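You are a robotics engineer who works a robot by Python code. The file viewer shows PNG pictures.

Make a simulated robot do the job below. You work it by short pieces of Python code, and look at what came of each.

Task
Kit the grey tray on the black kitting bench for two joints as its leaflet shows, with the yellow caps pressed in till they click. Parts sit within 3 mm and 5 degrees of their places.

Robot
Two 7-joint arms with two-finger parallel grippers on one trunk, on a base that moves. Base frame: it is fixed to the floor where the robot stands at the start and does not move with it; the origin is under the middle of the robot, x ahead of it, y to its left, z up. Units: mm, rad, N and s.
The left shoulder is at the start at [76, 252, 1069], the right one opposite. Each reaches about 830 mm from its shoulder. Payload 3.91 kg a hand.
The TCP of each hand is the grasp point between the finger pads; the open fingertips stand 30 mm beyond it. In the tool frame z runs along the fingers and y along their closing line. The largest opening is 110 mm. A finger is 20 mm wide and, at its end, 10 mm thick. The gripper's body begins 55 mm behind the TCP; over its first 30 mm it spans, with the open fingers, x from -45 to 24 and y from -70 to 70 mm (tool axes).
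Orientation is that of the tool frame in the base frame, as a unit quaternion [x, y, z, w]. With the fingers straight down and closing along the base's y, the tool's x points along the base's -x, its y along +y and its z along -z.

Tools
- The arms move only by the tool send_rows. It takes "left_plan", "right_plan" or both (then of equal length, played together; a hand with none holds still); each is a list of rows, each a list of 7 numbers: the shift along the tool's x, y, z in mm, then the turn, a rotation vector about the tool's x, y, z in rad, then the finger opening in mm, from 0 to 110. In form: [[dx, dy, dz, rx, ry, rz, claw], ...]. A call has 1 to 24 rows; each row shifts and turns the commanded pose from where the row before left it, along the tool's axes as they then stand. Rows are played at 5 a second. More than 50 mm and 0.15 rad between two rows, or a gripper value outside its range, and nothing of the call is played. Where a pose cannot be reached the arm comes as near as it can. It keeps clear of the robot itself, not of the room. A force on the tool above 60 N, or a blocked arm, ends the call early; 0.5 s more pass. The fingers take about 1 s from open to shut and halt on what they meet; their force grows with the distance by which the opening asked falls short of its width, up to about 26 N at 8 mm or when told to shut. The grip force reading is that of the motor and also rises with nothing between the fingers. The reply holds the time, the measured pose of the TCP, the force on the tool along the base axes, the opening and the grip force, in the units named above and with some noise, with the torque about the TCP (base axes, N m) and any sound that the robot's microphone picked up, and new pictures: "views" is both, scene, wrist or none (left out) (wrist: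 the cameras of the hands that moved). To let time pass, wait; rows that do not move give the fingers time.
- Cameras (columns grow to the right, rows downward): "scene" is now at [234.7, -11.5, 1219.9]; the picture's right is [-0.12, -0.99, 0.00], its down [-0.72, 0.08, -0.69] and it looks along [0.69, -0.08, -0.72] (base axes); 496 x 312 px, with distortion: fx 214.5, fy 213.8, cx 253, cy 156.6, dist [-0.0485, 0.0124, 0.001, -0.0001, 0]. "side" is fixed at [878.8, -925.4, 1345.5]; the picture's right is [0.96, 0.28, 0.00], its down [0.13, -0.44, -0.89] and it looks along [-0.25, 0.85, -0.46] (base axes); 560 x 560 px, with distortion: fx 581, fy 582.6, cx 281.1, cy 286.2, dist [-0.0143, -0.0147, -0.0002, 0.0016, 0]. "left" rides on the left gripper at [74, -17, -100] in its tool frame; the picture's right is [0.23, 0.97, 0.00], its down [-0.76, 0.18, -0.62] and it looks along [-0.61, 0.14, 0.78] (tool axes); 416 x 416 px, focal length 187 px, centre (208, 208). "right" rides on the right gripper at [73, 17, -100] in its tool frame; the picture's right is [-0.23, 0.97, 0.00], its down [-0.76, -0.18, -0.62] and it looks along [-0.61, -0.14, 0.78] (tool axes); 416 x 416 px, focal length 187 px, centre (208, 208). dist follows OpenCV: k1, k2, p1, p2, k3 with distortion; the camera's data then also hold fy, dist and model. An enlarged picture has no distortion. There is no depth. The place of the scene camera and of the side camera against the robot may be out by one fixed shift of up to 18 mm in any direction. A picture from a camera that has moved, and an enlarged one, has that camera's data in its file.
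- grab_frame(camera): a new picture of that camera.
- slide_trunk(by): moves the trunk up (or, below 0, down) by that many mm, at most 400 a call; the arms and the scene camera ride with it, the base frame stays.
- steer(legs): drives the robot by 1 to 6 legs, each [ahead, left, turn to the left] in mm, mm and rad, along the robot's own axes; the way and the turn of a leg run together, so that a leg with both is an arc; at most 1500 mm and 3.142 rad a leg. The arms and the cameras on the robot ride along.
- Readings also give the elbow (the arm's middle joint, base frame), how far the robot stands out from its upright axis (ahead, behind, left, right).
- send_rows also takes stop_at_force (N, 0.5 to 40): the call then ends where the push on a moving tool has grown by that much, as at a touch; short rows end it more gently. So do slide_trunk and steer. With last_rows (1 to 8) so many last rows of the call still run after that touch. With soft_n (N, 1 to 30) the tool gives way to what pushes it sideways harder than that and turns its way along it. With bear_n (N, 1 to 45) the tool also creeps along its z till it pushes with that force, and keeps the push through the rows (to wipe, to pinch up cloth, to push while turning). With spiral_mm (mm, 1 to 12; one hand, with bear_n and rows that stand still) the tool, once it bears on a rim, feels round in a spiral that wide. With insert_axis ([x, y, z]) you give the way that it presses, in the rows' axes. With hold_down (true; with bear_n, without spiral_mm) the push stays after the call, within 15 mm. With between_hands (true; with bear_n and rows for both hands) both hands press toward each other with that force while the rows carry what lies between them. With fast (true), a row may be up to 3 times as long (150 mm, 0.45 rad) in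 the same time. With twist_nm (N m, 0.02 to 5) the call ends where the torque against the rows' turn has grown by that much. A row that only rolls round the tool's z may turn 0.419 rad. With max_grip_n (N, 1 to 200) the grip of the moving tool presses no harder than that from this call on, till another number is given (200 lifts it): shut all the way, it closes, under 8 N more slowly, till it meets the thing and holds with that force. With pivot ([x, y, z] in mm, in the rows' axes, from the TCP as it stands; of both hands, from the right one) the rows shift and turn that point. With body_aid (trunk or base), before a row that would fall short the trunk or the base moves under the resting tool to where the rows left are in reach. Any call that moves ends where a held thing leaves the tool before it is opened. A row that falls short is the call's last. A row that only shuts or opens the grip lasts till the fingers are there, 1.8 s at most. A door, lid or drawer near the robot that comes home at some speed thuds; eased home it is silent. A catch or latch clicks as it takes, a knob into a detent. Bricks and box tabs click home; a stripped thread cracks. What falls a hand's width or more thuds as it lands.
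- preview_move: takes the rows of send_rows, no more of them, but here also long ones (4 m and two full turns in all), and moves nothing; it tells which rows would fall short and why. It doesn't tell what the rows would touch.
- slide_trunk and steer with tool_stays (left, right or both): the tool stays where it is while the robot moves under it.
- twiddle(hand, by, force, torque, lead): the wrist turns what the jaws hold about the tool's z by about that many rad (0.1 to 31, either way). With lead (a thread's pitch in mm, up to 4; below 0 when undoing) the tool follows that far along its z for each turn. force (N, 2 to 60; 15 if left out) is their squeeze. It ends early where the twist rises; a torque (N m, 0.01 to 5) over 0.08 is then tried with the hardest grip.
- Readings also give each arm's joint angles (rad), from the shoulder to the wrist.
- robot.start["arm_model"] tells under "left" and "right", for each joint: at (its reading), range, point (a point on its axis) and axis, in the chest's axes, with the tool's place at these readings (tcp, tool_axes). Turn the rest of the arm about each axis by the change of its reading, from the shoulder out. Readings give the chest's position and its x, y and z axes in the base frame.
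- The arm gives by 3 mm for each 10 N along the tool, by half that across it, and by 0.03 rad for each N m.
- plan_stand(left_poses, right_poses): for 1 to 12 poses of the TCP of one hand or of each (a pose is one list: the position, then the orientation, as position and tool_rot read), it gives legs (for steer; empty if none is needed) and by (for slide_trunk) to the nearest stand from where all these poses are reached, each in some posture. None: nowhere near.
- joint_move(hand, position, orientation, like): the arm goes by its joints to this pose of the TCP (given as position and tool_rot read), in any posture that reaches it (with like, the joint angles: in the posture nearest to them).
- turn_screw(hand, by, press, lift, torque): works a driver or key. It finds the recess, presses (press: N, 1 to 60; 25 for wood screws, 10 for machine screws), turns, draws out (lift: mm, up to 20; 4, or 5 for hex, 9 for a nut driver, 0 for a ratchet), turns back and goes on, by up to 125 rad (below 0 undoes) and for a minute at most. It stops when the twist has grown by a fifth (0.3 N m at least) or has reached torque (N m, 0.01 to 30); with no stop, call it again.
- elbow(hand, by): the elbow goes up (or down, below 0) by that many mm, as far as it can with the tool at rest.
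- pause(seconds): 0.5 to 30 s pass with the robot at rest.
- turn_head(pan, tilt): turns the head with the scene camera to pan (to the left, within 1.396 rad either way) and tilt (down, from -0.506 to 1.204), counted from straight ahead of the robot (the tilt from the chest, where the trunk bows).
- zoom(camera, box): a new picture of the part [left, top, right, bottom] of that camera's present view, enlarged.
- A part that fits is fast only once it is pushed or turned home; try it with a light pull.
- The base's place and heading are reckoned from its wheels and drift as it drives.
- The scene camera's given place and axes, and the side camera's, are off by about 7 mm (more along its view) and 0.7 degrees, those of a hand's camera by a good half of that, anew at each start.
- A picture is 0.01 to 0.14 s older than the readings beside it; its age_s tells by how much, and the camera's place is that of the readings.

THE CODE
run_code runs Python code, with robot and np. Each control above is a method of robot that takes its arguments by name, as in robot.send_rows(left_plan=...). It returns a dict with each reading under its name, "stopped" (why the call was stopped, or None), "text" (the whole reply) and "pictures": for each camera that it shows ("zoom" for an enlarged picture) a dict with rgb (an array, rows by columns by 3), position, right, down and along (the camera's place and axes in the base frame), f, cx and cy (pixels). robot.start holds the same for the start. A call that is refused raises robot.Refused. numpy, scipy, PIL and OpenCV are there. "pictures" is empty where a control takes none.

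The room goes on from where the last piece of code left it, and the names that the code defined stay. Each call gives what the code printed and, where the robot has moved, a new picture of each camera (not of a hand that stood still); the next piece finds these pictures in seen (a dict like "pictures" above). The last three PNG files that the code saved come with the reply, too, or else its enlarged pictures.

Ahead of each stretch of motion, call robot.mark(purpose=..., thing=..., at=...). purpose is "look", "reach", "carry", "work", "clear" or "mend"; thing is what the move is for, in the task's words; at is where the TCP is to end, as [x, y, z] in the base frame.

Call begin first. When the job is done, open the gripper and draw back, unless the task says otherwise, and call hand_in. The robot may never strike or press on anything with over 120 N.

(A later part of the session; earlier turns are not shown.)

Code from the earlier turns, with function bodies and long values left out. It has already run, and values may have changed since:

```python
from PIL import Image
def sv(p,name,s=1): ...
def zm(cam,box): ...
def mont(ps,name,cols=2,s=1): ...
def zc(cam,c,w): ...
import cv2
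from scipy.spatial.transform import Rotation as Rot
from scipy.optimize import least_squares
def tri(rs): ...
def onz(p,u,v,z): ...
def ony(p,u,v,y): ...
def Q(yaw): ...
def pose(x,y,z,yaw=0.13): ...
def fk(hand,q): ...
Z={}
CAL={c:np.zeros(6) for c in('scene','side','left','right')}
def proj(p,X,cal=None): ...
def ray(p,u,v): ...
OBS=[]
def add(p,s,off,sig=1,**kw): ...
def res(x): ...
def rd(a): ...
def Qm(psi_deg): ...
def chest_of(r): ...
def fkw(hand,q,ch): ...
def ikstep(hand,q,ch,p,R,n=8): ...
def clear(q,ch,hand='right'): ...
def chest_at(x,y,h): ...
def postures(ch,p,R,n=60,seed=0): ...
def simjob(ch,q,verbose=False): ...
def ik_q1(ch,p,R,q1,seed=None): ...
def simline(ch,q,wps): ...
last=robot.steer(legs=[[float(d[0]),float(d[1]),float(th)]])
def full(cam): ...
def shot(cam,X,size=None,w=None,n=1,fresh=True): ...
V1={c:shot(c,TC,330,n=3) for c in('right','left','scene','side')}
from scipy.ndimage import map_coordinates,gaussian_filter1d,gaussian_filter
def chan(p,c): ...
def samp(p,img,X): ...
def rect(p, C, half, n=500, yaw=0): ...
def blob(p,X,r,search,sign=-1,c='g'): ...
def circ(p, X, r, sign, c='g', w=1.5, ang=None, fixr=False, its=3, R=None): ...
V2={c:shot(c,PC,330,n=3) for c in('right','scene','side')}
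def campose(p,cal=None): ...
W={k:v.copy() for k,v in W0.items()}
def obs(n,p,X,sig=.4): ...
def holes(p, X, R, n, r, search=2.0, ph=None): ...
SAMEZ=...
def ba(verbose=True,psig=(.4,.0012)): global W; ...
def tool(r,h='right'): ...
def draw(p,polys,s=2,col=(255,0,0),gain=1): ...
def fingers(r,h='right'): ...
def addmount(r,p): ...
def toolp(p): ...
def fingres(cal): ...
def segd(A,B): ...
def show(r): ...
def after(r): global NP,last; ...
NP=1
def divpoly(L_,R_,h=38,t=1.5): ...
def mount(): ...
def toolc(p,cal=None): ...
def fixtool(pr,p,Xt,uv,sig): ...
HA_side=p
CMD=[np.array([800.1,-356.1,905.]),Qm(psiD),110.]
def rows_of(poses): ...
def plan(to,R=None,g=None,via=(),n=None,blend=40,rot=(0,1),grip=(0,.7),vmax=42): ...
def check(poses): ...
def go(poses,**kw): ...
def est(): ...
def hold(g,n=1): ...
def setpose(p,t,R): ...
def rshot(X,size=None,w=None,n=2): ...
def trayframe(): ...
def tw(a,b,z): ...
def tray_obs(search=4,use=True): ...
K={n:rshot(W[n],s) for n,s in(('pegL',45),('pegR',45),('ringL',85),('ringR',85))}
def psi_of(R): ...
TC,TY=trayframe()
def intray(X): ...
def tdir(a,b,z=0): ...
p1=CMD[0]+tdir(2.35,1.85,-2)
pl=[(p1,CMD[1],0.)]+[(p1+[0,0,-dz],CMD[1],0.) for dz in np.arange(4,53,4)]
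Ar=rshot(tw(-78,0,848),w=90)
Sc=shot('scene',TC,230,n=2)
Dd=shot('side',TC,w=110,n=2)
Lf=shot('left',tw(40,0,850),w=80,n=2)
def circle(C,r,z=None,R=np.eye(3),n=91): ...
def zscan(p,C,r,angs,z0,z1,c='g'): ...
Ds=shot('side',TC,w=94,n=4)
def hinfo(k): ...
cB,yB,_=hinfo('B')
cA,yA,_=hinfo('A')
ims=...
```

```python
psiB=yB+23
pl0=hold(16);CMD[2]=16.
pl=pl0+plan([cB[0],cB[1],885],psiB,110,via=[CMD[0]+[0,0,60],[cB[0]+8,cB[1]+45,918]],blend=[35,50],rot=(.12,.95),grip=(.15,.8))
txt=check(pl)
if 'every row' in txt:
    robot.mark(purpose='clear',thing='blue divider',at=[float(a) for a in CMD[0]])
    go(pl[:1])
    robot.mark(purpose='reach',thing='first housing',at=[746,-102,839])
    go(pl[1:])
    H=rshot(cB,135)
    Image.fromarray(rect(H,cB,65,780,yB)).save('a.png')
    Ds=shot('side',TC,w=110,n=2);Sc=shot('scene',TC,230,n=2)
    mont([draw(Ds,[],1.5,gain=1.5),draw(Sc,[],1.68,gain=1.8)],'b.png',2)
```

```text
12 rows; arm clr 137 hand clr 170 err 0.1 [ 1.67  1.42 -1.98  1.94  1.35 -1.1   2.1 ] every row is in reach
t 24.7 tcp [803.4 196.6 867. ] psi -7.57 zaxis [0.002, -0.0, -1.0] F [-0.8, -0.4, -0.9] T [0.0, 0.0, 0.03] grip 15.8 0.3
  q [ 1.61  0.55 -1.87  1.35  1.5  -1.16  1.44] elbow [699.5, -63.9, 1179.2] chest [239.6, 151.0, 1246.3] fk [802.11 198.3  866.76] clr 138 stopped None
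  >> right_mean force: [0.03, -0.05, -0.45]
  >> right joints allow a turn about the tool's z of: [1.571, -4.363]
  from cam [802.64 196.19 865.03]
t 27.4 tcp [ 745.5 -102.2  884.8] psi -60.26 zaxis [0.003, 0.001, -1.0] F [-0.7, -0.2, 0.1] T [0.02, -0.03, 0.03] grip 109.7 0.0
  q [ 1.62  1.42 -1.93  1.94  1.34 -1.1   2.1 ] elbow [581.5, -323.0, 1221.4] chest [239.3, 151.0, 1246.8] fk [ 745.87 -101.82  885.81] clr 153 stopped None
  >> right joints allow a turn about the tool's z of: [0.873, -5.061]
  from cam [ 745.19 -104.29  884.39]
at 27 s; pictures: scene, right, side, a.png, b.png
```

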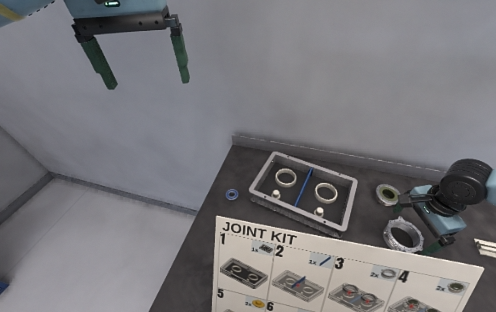

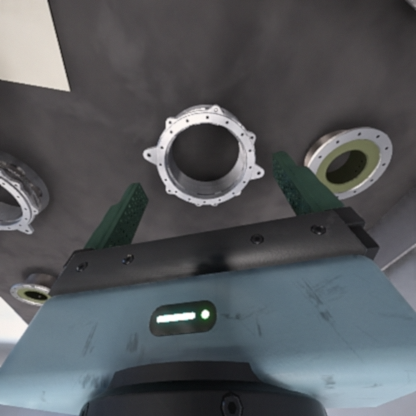

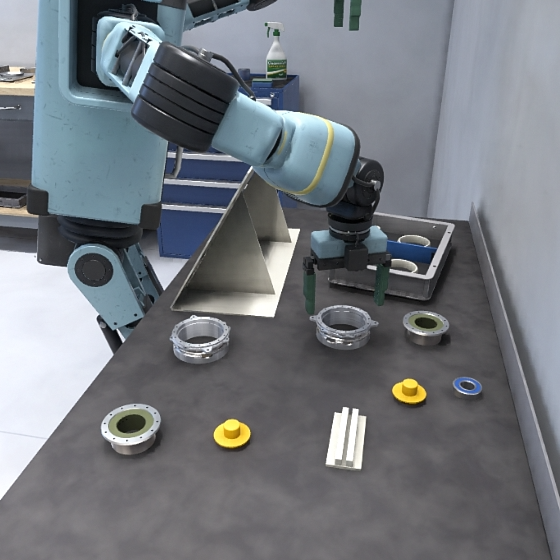

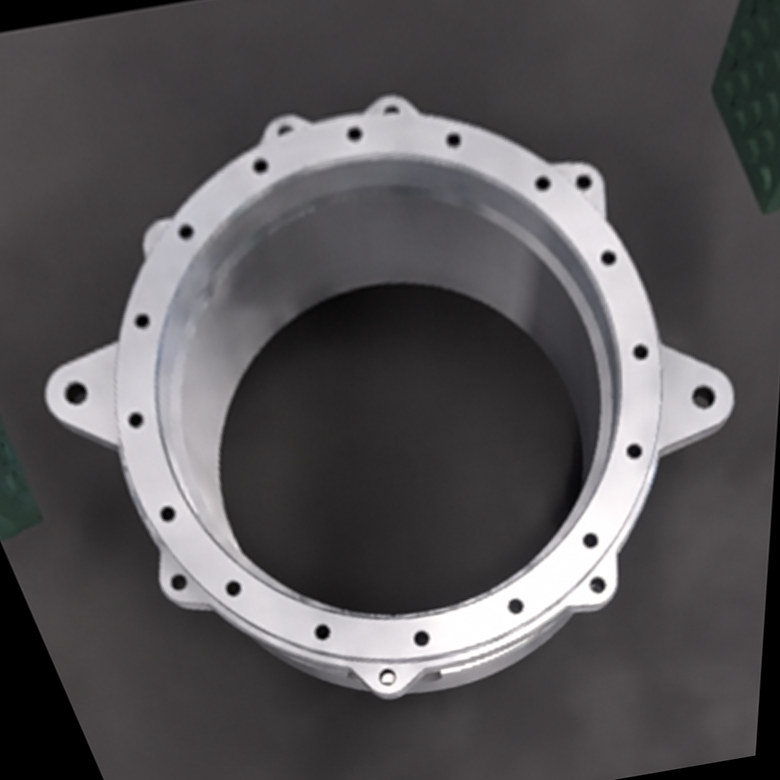

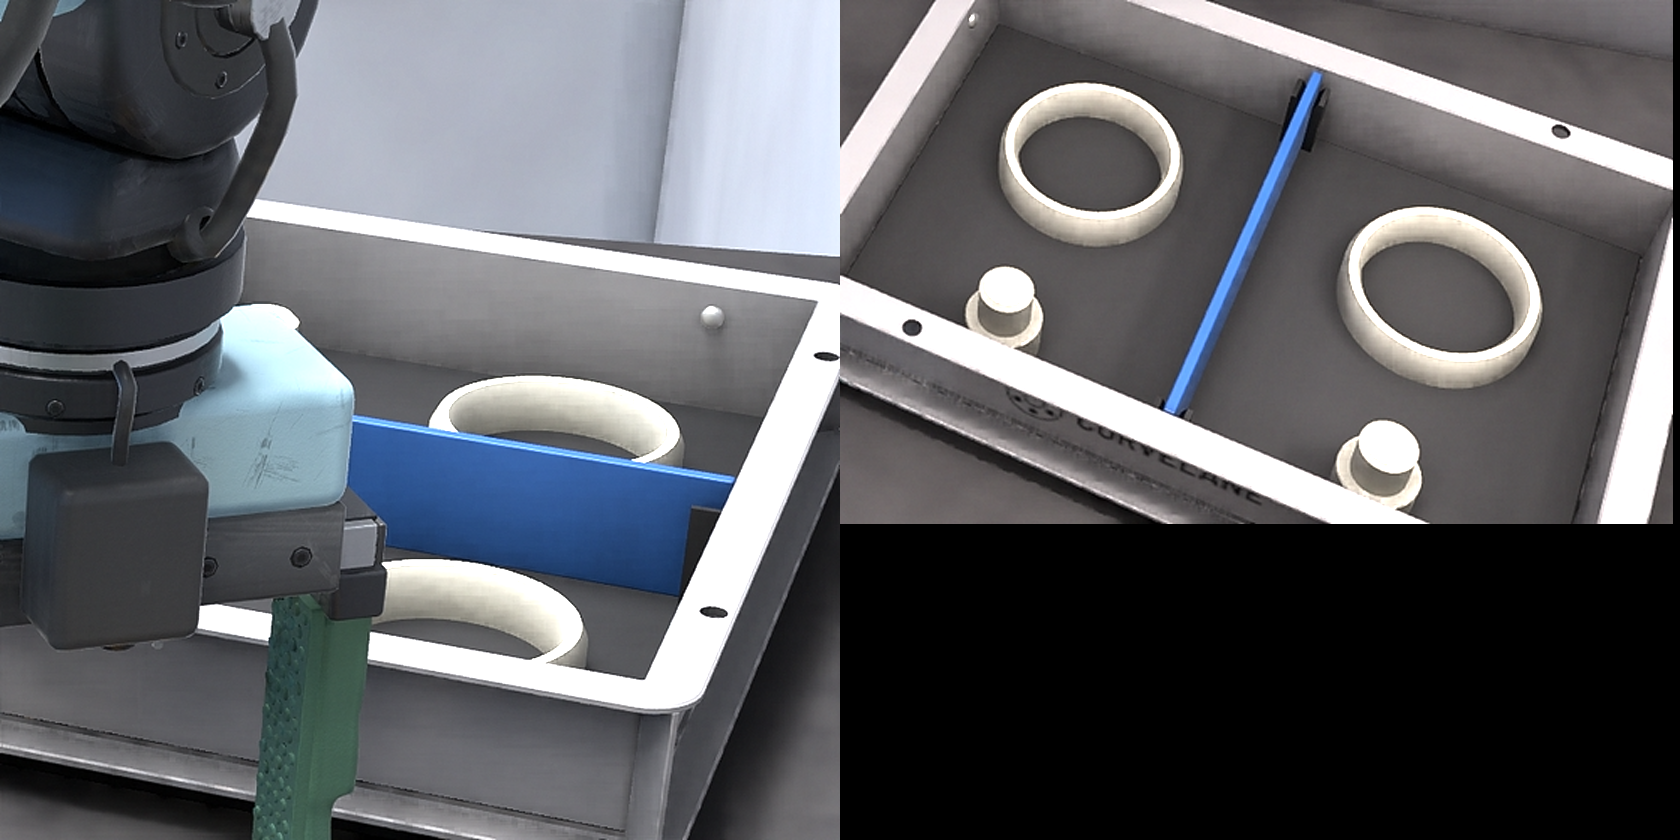

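```python
for n in('eB1','eB2'):
    o=circ(H,W[n]+[0,.8,0],1.8,+1,w=1);print(n,o);obs(n,H,o[0],.5)
W['housB']=np.r_[cB[:2],832.5];W['housA']=np.r_[cA[:2],832.5];SAMEZ.append(('housA','housB'))
for p in(H,V2['side'],V2['right'],V2['scene']):
    o=holes(p,W['housB'],41.5,16,1.3,2,ph=yB+10);print(o,o[2]-yB);obs('housB',p,o[0],.4)
o=holes(HA_side,W['housA'],41.5,16,1.3,2,ph=yA+10);print(o,o[2]-yA);obs('housA',HA_side,o[0],.4)
G=rshot(W['gearB'],95);o=holes(G,W['gearB'],33.5,12,1.3,2.5,ph=-5);print(o);obs('gearB',G,o[0],.5)
p=rshot(W['eA2'],w=70);o=blob(p,W['eA2'],1.7,3);print(o)
if o[1]>.85: obs('eA2',p,o[0],.8)
sol=ba(False,psig=(1.2,.003));print(CAL['right'][:3],np.degrees(CAL['right'][3:]))
t,R=toolc(H);cB,yB,_=hinfo('B');print(t,CMD[0],psi_of(R),R[:,2]*1000,hinfo('B'),W['housB'],holes(H,W['housB'],41.5,16,1.3,2,ph=yB+10),holes(V2['side'],W['housB'],41.5,16,1.3,2,ph=yB+10))
GB=G
mont([draw(H,[circle(cB,36,800),circle(cB,38.3,W['housB'][2])]),draw(G,[circle(W['gearB'],37.7)])],'a.png',2)
```

```text
eB1 (array([ 694.22, -106.71,  829.9 ]), np.float64(1.8332192280616395), 0.046193937217715475, 120)
eB2 (array([798.26, -95.71, 829.79]), np.float64(1.7729542994140535), 0.043922731288703054, 120)
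(array([ 746.3 , -101.47,  832.5 ]), np.float64(41.74), np.float64(-75.97), 0.03, 16) 7.6300280427704905
(array([ 746.17, -101.22,  832.5 ]), np.float64(41.96), np.float64(-75.67), 0.05, 16) 7.930028042770488
(array([ 746.41, -102.17,  832.5 ]), np.float64(41.96), np.float64(-75.62), 0.01, 16) 7.980028042770485
(array([ 746.67, -102.38,  832.5 ]), np.float64(41.94), np.float64(-75.58), 0.03, 16) 8.020028042770491
(array([ 529.2, -204. ,  832.5]), np.float64(42.02), np.float64(43.3), 0.03, 16) 7.964281948750717
(array([878.69, -68.49, 828.88]), np.float64(33.15), np.float64(-5.88), 0.03, 8)
(array([ 560.17, -245.49,  830.05]), np.float32(0.94117534))
rms 0.54 max 2.7
[ 1.47  3.35 -8.24] [0.24 0.23 0.17]
[ 746.24 -102.37  885.84] [ 746.28 -102.11  885.  ] -60.3438744562922 [    0.94     0.19 -1000.  ] (array([ 746.39, -101.95,  829.65]), np.float64(-83.66833539115241), np.float64(105.3745066944516)) [ 746.38 -101.94  832.86] (array([ 746.4 , -101.94,  832.86]), np.float64(41.89), np.float64(-75.7), 0.02, 16) (array([ 746.37, -101.95,  832.86]), np.float64(41.92), np.float64(-75.71), 0.04, 16)
at 27 s; pictures: a.png
```

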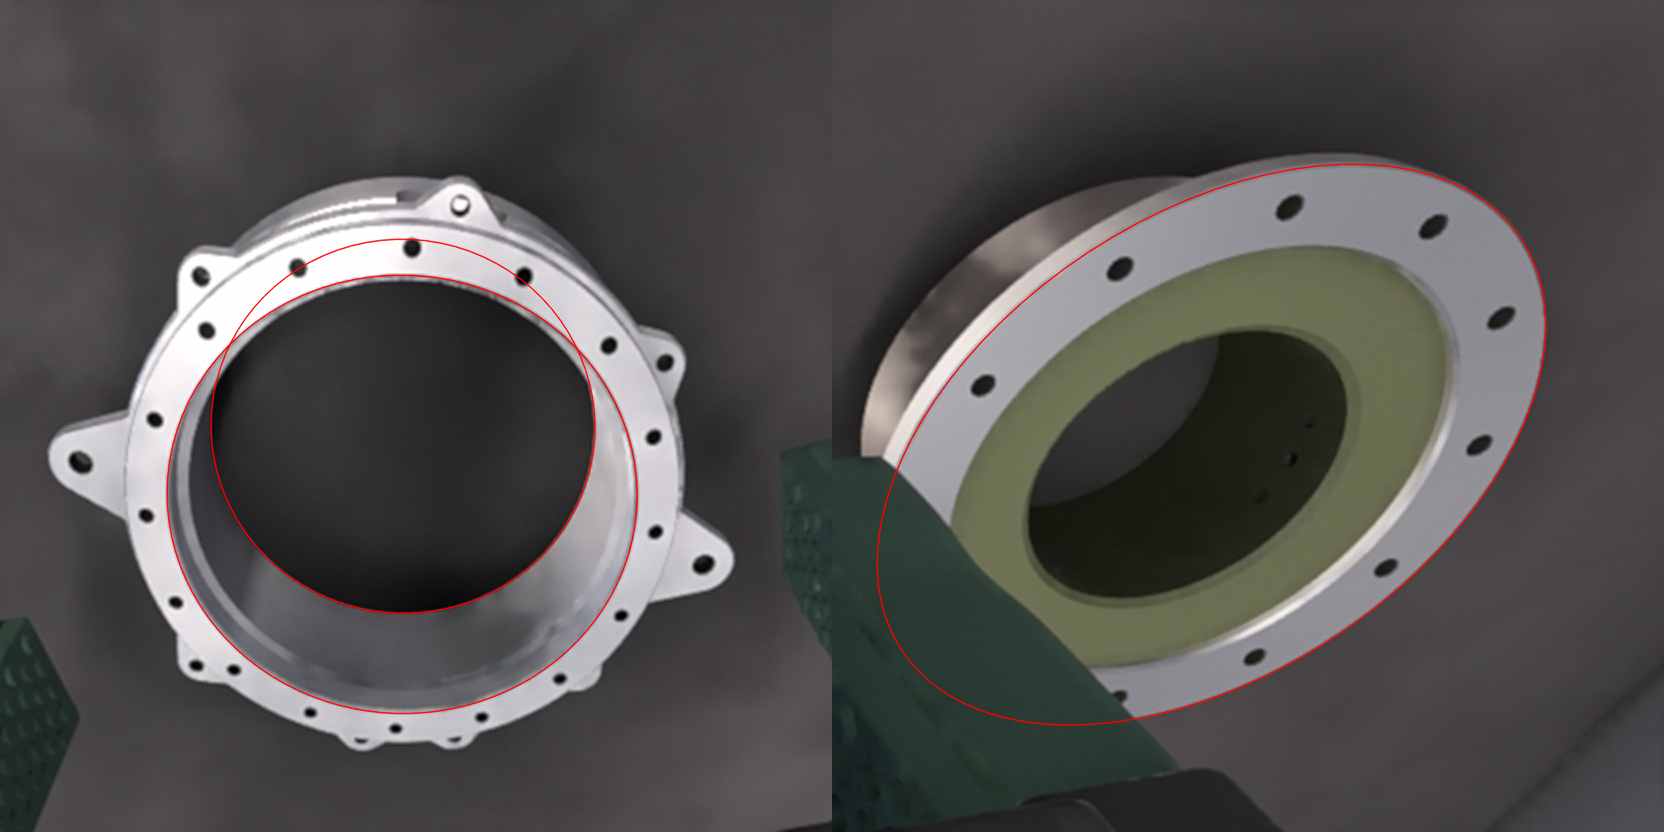

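```python
def aim(p,X,psi):
    # commanded pose that brings the true tool to X, psi (true pose known from picture p)
    t,R=toolc(p);return CMD[0]+np.array(X)-t,psi_of(CMD[1])+psi-psi_of(R)
tg,ps=aim(H,[cB[0],cB[1],839],yB+23)
go(plan(tg,ps,103))
r=go(hold(0))
def hpose(p,C,yaw,R0=41.9,n=16,ph=7.97,search=2.5):
    # place of a level ring of holes from one picture, by its known radius
    C=np.array(C,float)
    for i in range(2):
        o=holes(p,C,R0,n,1.3,search,ph=yaw+ph);c,_=campose(p)
        C=c+(o[0]-c)*R0/o[1];yaw=o[2]-ph
    return C,yaw,o[3],o[4]
H2=rshot(W['housB'],130);o=hpose(H2,W['housB'],yB);print(o)
INH=((o[0]-CMD[0])@CMD[1],o[1]-psi_of(CMD[1]));print('in hand',INH)
Ds=shot('side',W['housB'],150,n=2);print(holes(Ds,W['housB'],41.9,16,1.3,2,ph=yB+8))
mont([draw(H2,[]),draw(Ds,[],1.5)],'a.png',2)
```

```text
t 28.5 tcp [ 746.5 -102.5  837.6] psi -60.67 zaxis [0.0, 0.0, -1.0] F [-0.1, 0.2, 1.0] T [0.05, -0.01, -0.02] grip 102.4 0.1
  q [ 1.52  1.35 -1.96  1.85  1.31 -0.98  2.12] elbow [598.2, -306.7, 1204.7] chest [239.2, 150.8, 1246.8] fk [ 745.82 -101.09  839.51] clr 147 stopped None
  >> right joints allow a turn about the tool's z of: [0.873, -5.061]
  from cam [ 747.76 -103.41  836.51]
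t 29.6 tcp [ 746.6 -102.3  837.4] psi -60.41 zaxis [0.001, 0.002, -1.0] F [-0.2, 0.1, -0.2] T [0.04, -0.01, 0.02] grip 90.1 25.7
  q [ 1.52  1.35 -1.96  1.85  1.3  -0.98  2.12] elbow [598.2, -306.7, 1204.7] chest [239.3, 150.8, 1246.8] fk [ 746.21 -101.11  839.42] clr 147 stopped None
  >> right_mean force: [0.07, -0.04, 0.16]
  >> right joints allow a turn about the tool's z of: [0.873, -5.061]
  from cam [ 747.81 -103.18  836.4 ]
(array([ 746.05, -101.61,  831.54]), np.float64(-84.07), 0.02, 14)
in hand (array([ 0.26, -0.3 ,  6.62]), np.float64(-23.145511022369263))
(array([ 745.75, -102.13,  832.86]), np.float64(41.93), np.float64(-75.93), 0.04, 14)
at 30 s; pictures: scene, right, side, a.png
```

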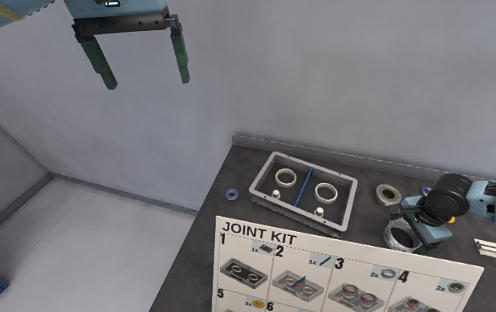

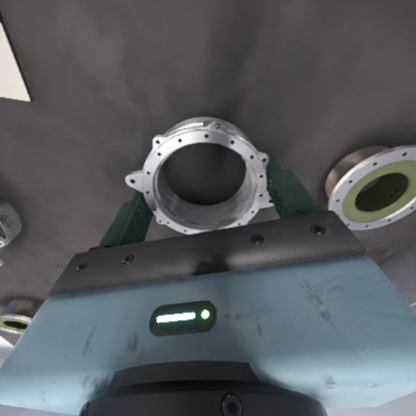

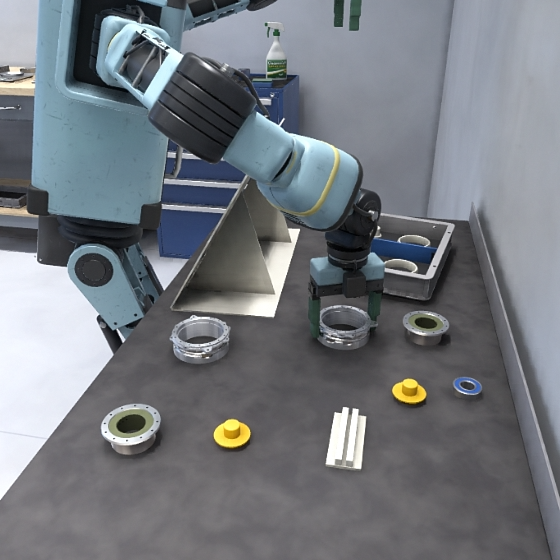

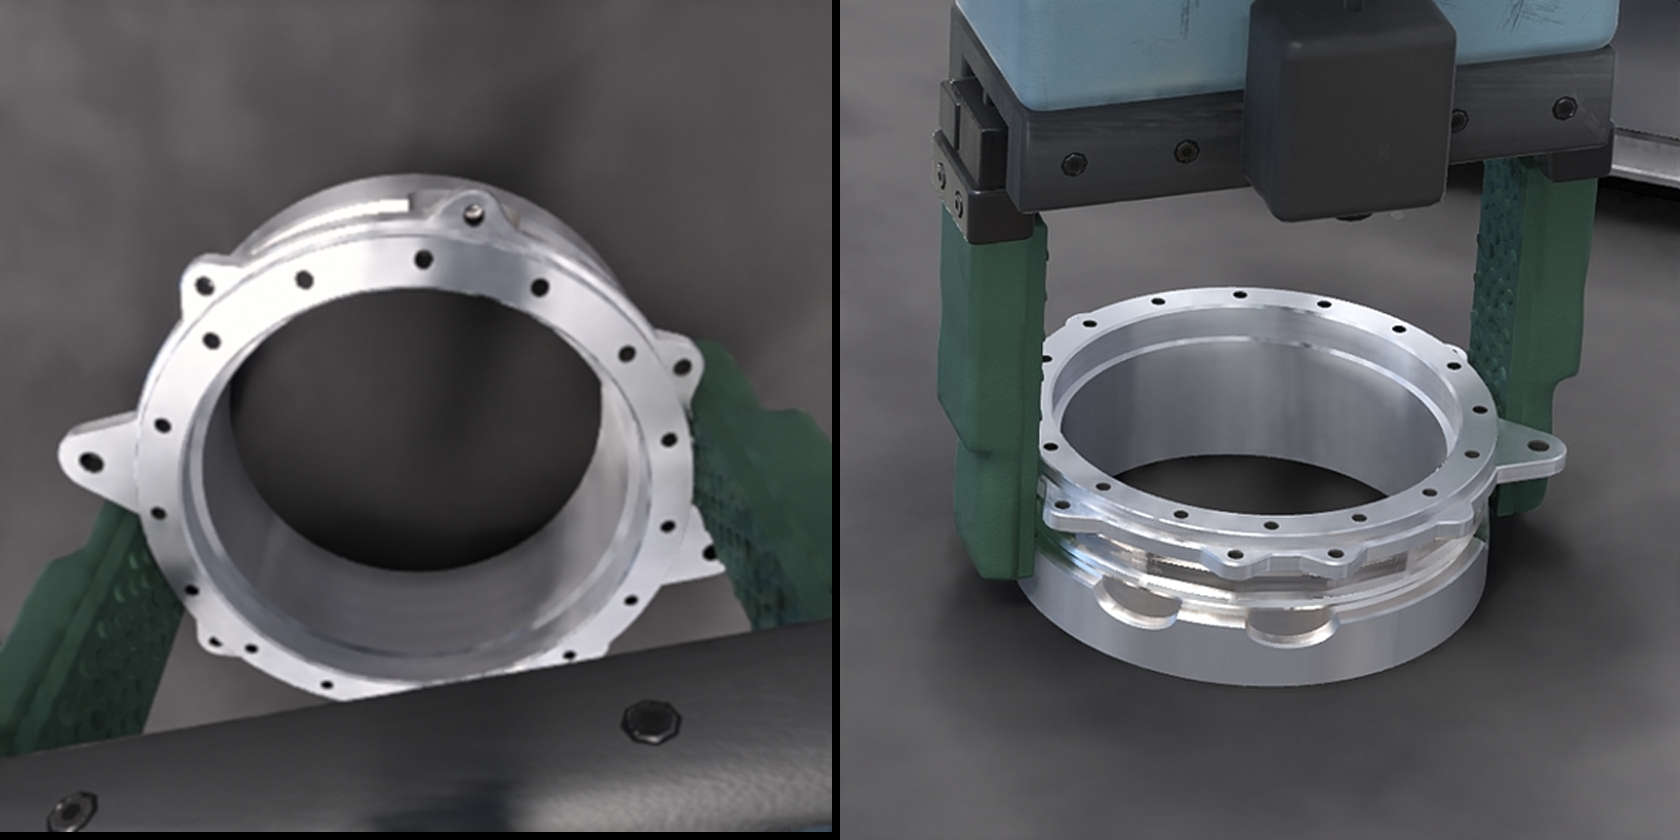

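```python
TC,TY=trayframe()
def localize(names,show_=True,store=True):
    # true pose of the hand from tray landmarks; returns one picture of this pose
    pid='right_%d'%NP;CAL[pid]=np.zeros(6);pics={}
    for n in names: pics[n]=rshot(W[n],{'p':50,'r':90,'h':30}[n[0]] if n[:4] not in('hous','gear') else 115)
    for it in range(2):
        ob=[]
        for n,p in pics.items():
            if n[:4]=='hous':
                o=holes(p,W[n],41.9,16,1.3,3 if it==0 else 1,ph=YAW[n]+7.97);good=o and o[4]>=5 and abs(o[1]-41.9)<1
            elif n[0]=='p':
                b=blob(p,W[n],8.6,4,+1);o=b and circ(p,b[0],7.6,-1,w=1.0,fixr=True,its=4);o=o and circ(p,o[0],7.6,-1,w=.4);good=o and o[3]>60 and abs(o[1]-7.6)<.25
            elif n[0]=='r':
                o=circ(p,W[n],30.6,+1,w=2.5 if it==0 else .8);good=o and o[3]>45 and abs(o[1]-30.6)<.6
            else:
                o=circ(p,W[n],3.35,+1,w=2.5 if it==0 else 1,its=4);good=o and o[3]>80 and abs(o[1]-3.35)<.3
            if it and show_: print(' ',n,o and (o[0]-W[n],round(o[1],2),o[2:]),'ok' if good else 'BAD')
            if good: ob.append((n,p,proj(p,o[0])[0],.6))
        def f(x):
            cal=dict(CAL);cal[pid]=x
            return np.concatenate([(proj(p,W[n],cal)[0]-uv)/s for n,p,uv,s in ob]+[x[:3]/1.2,x[3:]/.003])
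        CAL[pid]=least_squares(f,np.zeros(6),loss='soft_l1',f_scale=2).x
    if store: OBS.extend(ob)
    p=list(pics.values())[0];t,R=toolc(p)
    print('true tool',t,'true-cmd',t-CMD[0],'psi %.2f'%psi_of(R),'tilt mrad',R[:2,2]*1000)
    return p,pics
YAW={}
def inhand(p,guess,yawrel,R0=41.9,n=16,ph=7.97):
    # full pose of a ring of holes in the tool frame
    t,R=toolc(p);C=t+R@guess;yaw=psi_of(R)+yawrel
    C,yaw,_,_=hpose(p,C,yaw,R0,n,ph)
    ob=[]
    for a in rd(ph+np.arange(n)*360/n):
        o=blob(p,C+R0*np.array([np.cos(a+rd(yaw)),np.sin(a+rd(yaw)),0]),1.3,1.2)
        if o and o[1]>.85: ob.append((R0*np.array([np.cos(a),np.sin(a),0]),proj(p,o[0])[0]))
    M=np.array([o[0] for o in ob]);U=np.array([o[1] for o in ob])
    Rf=lambda x:(Rot.from_rotvec([x[3],x[4],0])*Rot.from_euler('z',x[5])).as_matrix()
    s=least_squares(lambda x:(proj(p,x[:3]+M@Rf(x).T)-U).ravel(),np.r_[C,0,0,rd(yaw)],loss='soft_l1',f_scale=.3)
    x=s.x;print('part at',x[:3],'yaw %.2f'%np.degrees(x[5]),'tilt deg',np.degrees(x[3:5]),'n',len(ob),'in tool',(x[:3]-t)@R)
    return x[:3],np.degrees(x[5])
tg=W['ringL']+[1,.5,0];tg[2]=882
pl=plan(tg,TY+23.1,via=[CMD[0]+[0,0,85],[tg[0],tg[1],925]],blend=[70,35],rot=(.08,.85))
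if 'every row' in check(pl):
    robot.mark(purpose='carry',thing='first housing',at=[float(tg[0]),float(tg[1]),859])
    go(pl)
    p,pics=localize(['pegL','pegR','ringR','ringL','hFL'])
    H=rshot(CMD[0]+[0,0,-15],140);C,y=inhand(H,INH[0],INH[1]);print('off',C-W['ringL'],y-TY)
    Ds=shot('side',W['ringL']+[0,0,15],w=94,n=2);Sc=shot('scene',W['ringL']+[0,0,15],w=83,n=2)
    mont([draw(H,[circle(W['ringL'],30.6)]),draw(Ds,[circle(C,41.9)],1.5),draw(Sc,[],1.68,gain=1.3)],'a.png',2)
```

```text
15 rows; arm clr 131 hand clr 170 err 0.1 [ 1.58  0.32 -1.78  0.97  1.57 -1.24  0.87] every row is in reach
t 33.1 tcp [836.3 261.2 883.5] psi 15.63 zaxis [0.006, 0.003, -1.0] F [-0.2, -0.2, -1.2] T [-0.02, 0.01, -0.01] grip 90.1 26.0
  q [ 1.61  0.32 -1.82  0.98  1.59 -1.22  0.88] elbow [692.1, 10.6, 1179.9] chest [239.5, 151.1, 1246.6] fk [836.97 262.67 884.67] clr 135 stopped None
  >> right joints allow a turn about the tool's z of: [2.094, -3.84]
  from cam [836.77 260.8  883.33]
  pegL (array([ 0.01, -0.  ,  0.  ]), np.float64(7.65), (0.0134436094103636, 120)) ok
  pegR None BAD
  ringR (array([-0.02,  0.01,  0.  ]), np.float64(30.66), (0.04776710347673685, 99)) ok
  ringL (array([-0.46, -0.02,  0.  ]), np.float64(30.56), (0.05142541999239114, 36)) BAD
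  hFL None BAD
true tool [835.44 260.15 883.66] true-cmd [-1.11 -0.86  1.66] psi 15.71 tilt mrad [-0.17 -1.72]
part at [835.23 259.84 877.13] yaw -7.49 tilt deg [-0.28  0.15] n 14 in tool [ 0.29 -0.23  6.52]
off [-0.33 -0.67 42.78] -0.08000196482835875
at 33 s; pictures: scene, right, side, a.png
```

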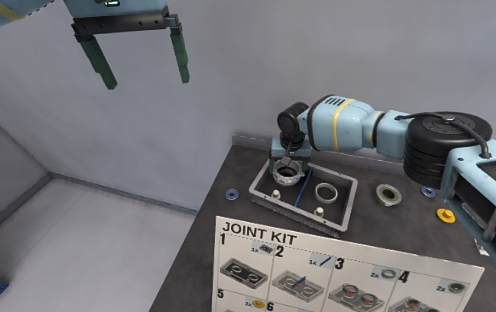

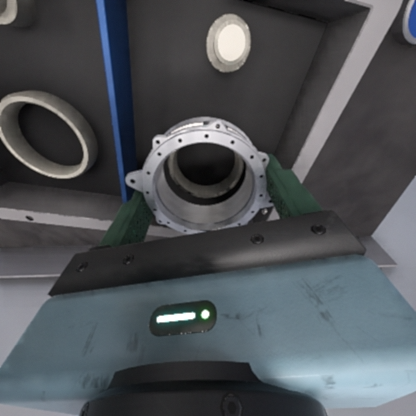

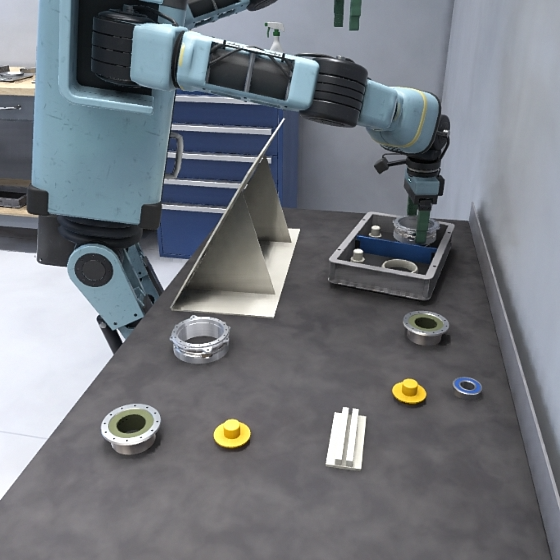

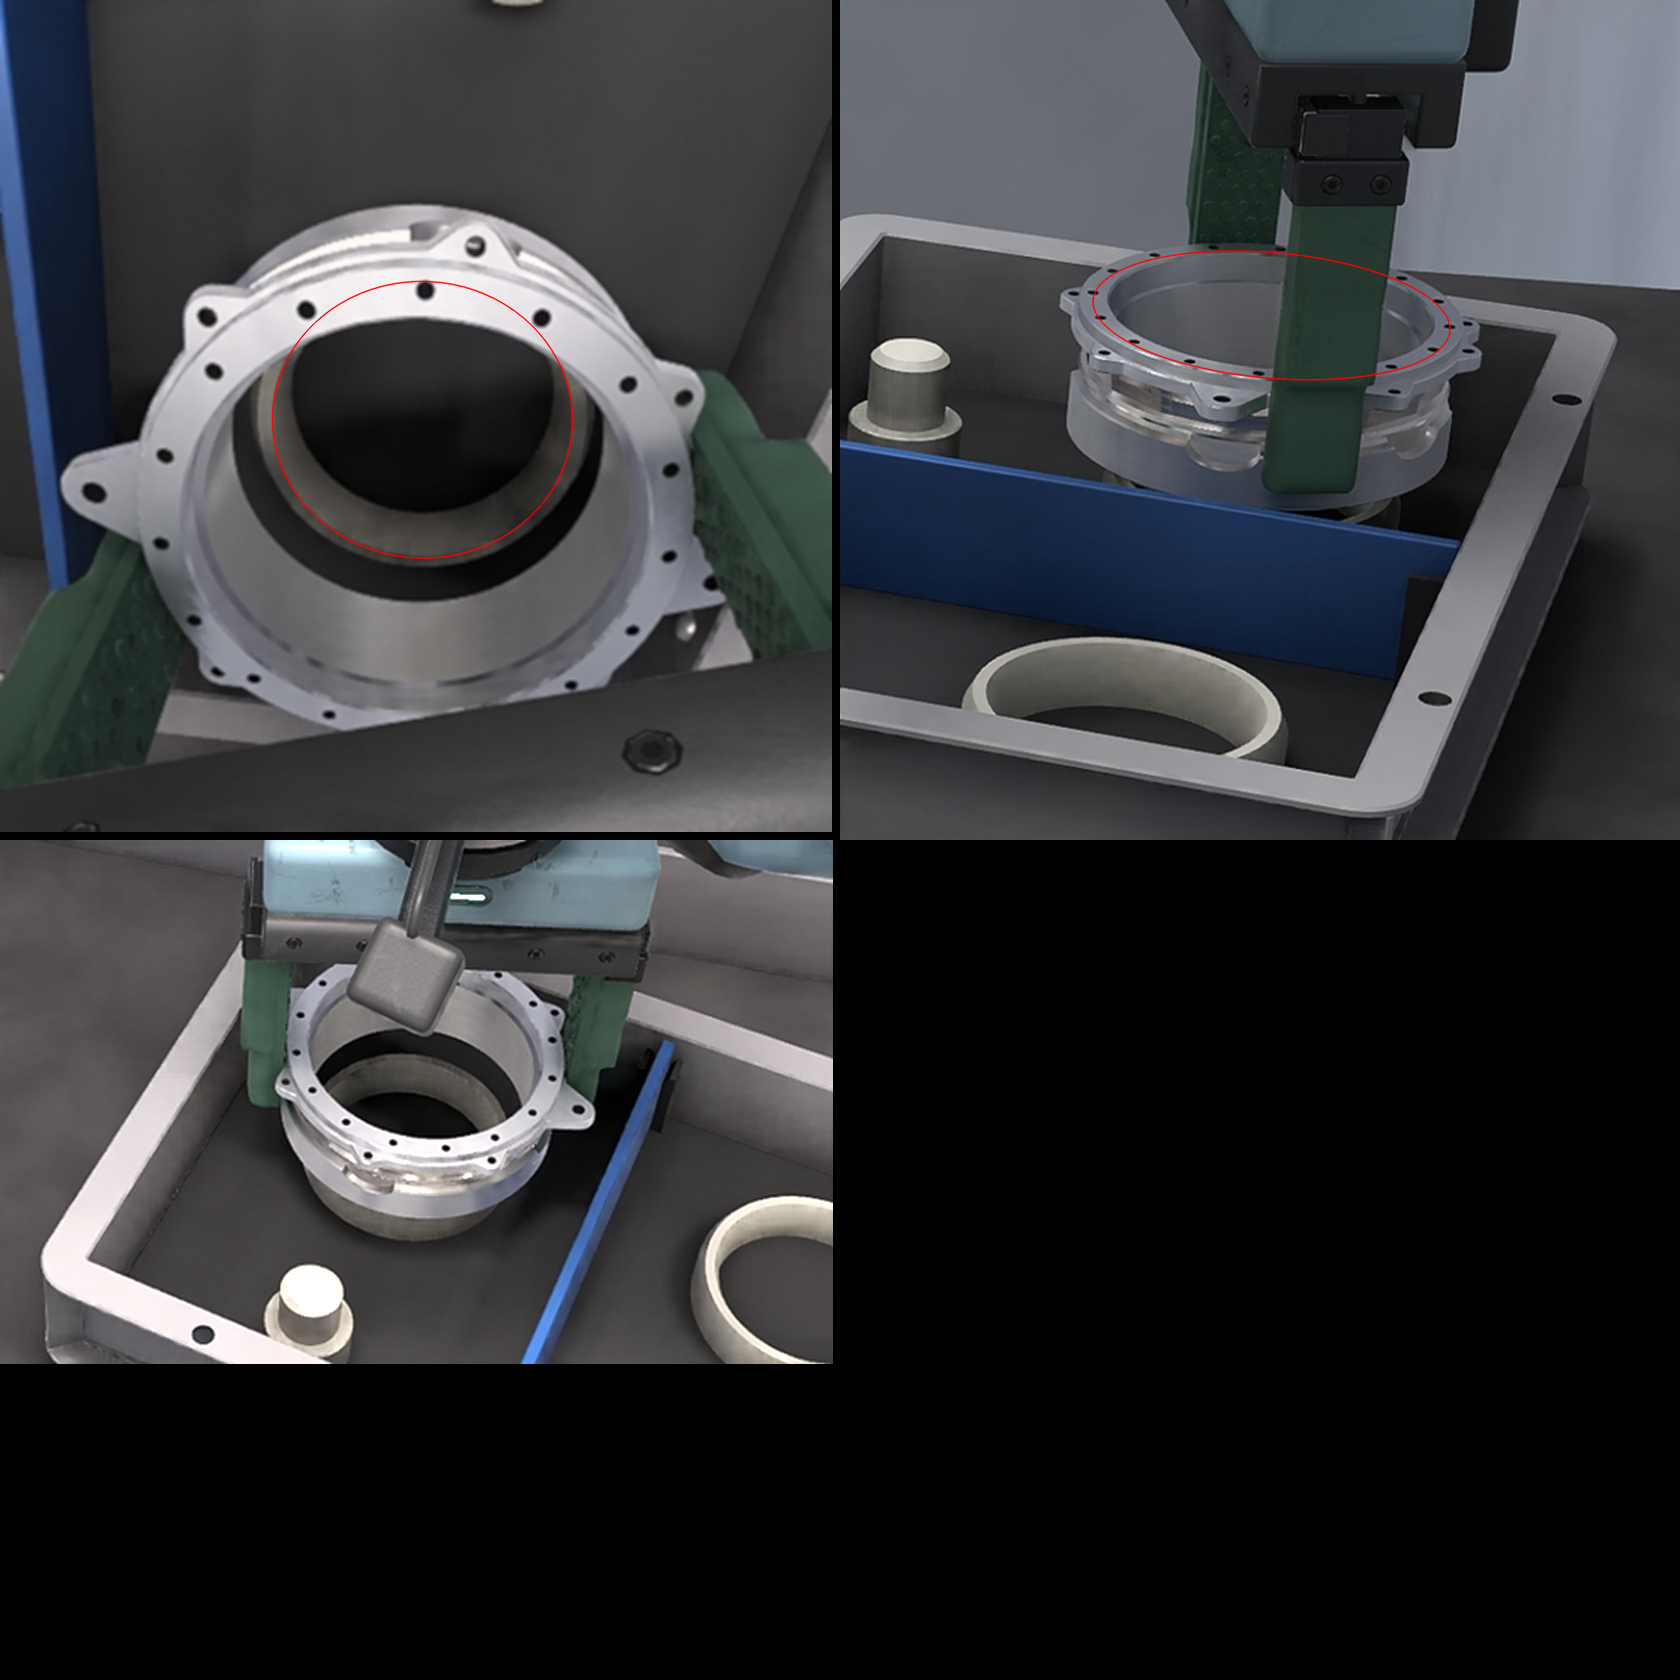

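```python
def fixscene(p):
    for k in('position','right','down','along'): p[k]=V1['scene'][k]
    p.pop('_R',None);return p
fixscene(Sc)
print('scene check',blob(Sc,W['hFL'],3.3,2)[0]-W['hFL'],circ(Sc,W['pegL'],7.6,-1,w=.8)[0]-W['pegL'])
print('side check',[blob(Ds,W[n],3.3,2)[0]-W[n] for n in('hBL','hBR')])
W['tmp1']=C.copy()
for p_,s in((H,.5),(Ds,.4),(Sc,.5)):
    o=holes(p_,C+[0,0,.7],41.9,16,1.3,2.5,ph=y+7.97);print(o);obs('tmp1',p_,o[0],s)
sol=ba(False,psig=(1.2,.003));print(CAL['right'][:3],np.degrees(CAL['right'][3:]))
TC,TY=trayframe();C,y=inhand(H,INH[0],INH[1]);print('off',C-W['ringL'],W['tmp1']-W['ringL'],y-TY,toolc(H)[0]-CMD[0],toolc(H)[1][:,2]*1000)
for n in('pegL','pegR','ringL','ringR'): print(n,intray(W[n]))
print(circ(H,W['ringL'],33.65,-1,w=1,ang=range(-70,90,2),fixr=True)[0]-W['ringL'],circ(H,C-[0,0,33],36,+1,w=1.5,ang=range(-70,90,2))) 
```

```text
scene check [-0.19  0.04  0.  ] [0.01 0.34 0.  ]
side check [array([-0.04,  0.15,  0.  ]), array([-0.08,  0.03,  0.  ])]
(array([834.76, 259.8 , 877.83]), np.float64(41.63), np.float64(0.58), 0.04, 14)
(array([835.  , 260.57, 877.83]), np.float64(41.95), np.float64(0.69), 0.09, 14)
(array([835.33, 259.95, 877.83]), np.float64(41.94), np.float64(0.46), 0.06, 13)
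rms 0.54 max 2.8
[ 1.51  3.5  -8.35] [0.28 0.22 0.18]
part at [835.52 260.18 877.15] yaw -7.52 tilt deg [-0.2   0.19] n 14 in tool [ 0.32 -0.2   6.4 ]
off [-0.29 -0.69 43.16] [-0.61 -0.7  43.75] -0.10490686087641166 [-0.78 -0.55  1.55] [   -0.33    -0.25 -1000.  ]
pegL [-60.82  68.71 853.18]
pegR [-60.78 -69.15 853.26]
ringL [ 25.86  68.71 833.99]
ringR [ 25.85 -68.93 834.  ]
[-0.44  0.05  0.  ] (array([835.53, 259.97, 844.15]), np.float64(35.98897517900344), 0.04930839381520968, 79)
at 33 s; pictures: none, as the robot has not moved
```

```python
def lower(dxy,depth,force=6,step=4,fine=6,R=None,g=None,**kw):
    R=CMD[1].copy() if R is None else R;g=CMD[2] if g is None else g
    fk0=fkw('right',np.array(last['right_joint angles']),chest_of(last))[2];c0=CMD[0].copy();e0=est()[0]
    p1=CMD[0]+[dxy[0],dxy[1],0]
    n1=max(1,int(np.ceil((depth-fine-2)/step)))
    ds=np.r_[np.linspace(2,depth-fine,n1+1),np.linspace(depth-fine,depth,int(np.ceil(fine/1.5))+1)[1:]] if depth-fine>2 else np.linspace(0,depth,int(np.ceil(depth/1.5))+1)[1:]
    pl=[(p1-[0,0,d],R,g) for d in ds];print(len(pl),'rows')
    r=go(pl,stop_at_force=force,**kw)
    if r['stopped']:
        dz=.5*(est()[0][2]-e0[2])+.5*(fkw('right',np.array(last['right_joint angles']),chest_of(last))[2][2]-fk0[2])
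        CMD[0]=np.r_[p1[:2],c0[2]+dz];CMD[1]=R;print('went down',-dz)
    return r
lower([.3,.75],28)
Ds=shot('side',W['ringL']+[0,0,15],w=94,n=2);Sc=fixscene(shot('scene',W['ringL']+[0,0,15],w=83,n=2))
def tripart(C,yaw,R0,n,ph,ps,search=2.5):
    C=np.array(C,float)
    for it in range(2):
        os_=[holes(p,C,R0,n,1.3,search,ph=yaw+ph) for p in ps]
        C,e=tri([ray(p,*proj(p,o[0])[0]) for p,o in zip(ps,os_)]);yaw=np.mean([o[2] for o in os_])-ph
    print('tri',C,e,'in tray',intray(C),'yaw-TY %.2f'%(yaw-trayframe()[1]),[o[1:] for o in os_]);return C,yaw
W['housL'],YAW['housL']=tripart(np.r_[W['ringL'][:2],CMD[0][2]-4.5],TY,41.9,16,7.97,[Ds,Sc])
H=rshot(CMD[0]+[0,0,-15],140)
mont([draw(H,[]),draw(Ds,[],1.5),draw(Sc,[],1.68,gain=1.3)],'a.png',2)
```

```text
10 rows
t 35.8 tcp [837.3 262.5 857.7] psi 15.63 zaxis [0.001, 0.004, -1.0] F [-1.0, 1.6, -0.4] T [0.0, 0.0, 0.02] grip 90.1 25.4
  q [ 1.55  0.29 -1.81  0.91  1.58 -1.19  0.84] elbow [684.6, 19.3, 1162.0] chest [239.4, 151.2, 1246.5] fk [836.54 264.2  859.26] clr 123 stopped stopped in row 10 (right hand): the force on the tool changed by as much as was asked; the commanded pose now lies on the row's line, as far along as the tool got
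  >> right joints allow a turn about the tool's z of: [2.094, -3.84]
  >> stopped in row 10 (right hand): the force on the tool changed by as much as was asked; the commanded pose now lies on the row's line, as far along as the tool got
  from cam [837.38 262.26 857.79]
  CMD reset [837.08 262.99 858.25]
went down 25.49667740458716
tri [835.9  260.62 851.97] [0.0, 0.0] in tray [ 25.98  68.48 851.97] yaw-TY -0.19 [(np.float64(41.93), np.float64(0.29), 0.06, 14), (np.float64(41.88), np.float64(0.44), 0.03, 12)]
at 36 s; pictures: scene, right, side, a.png
```

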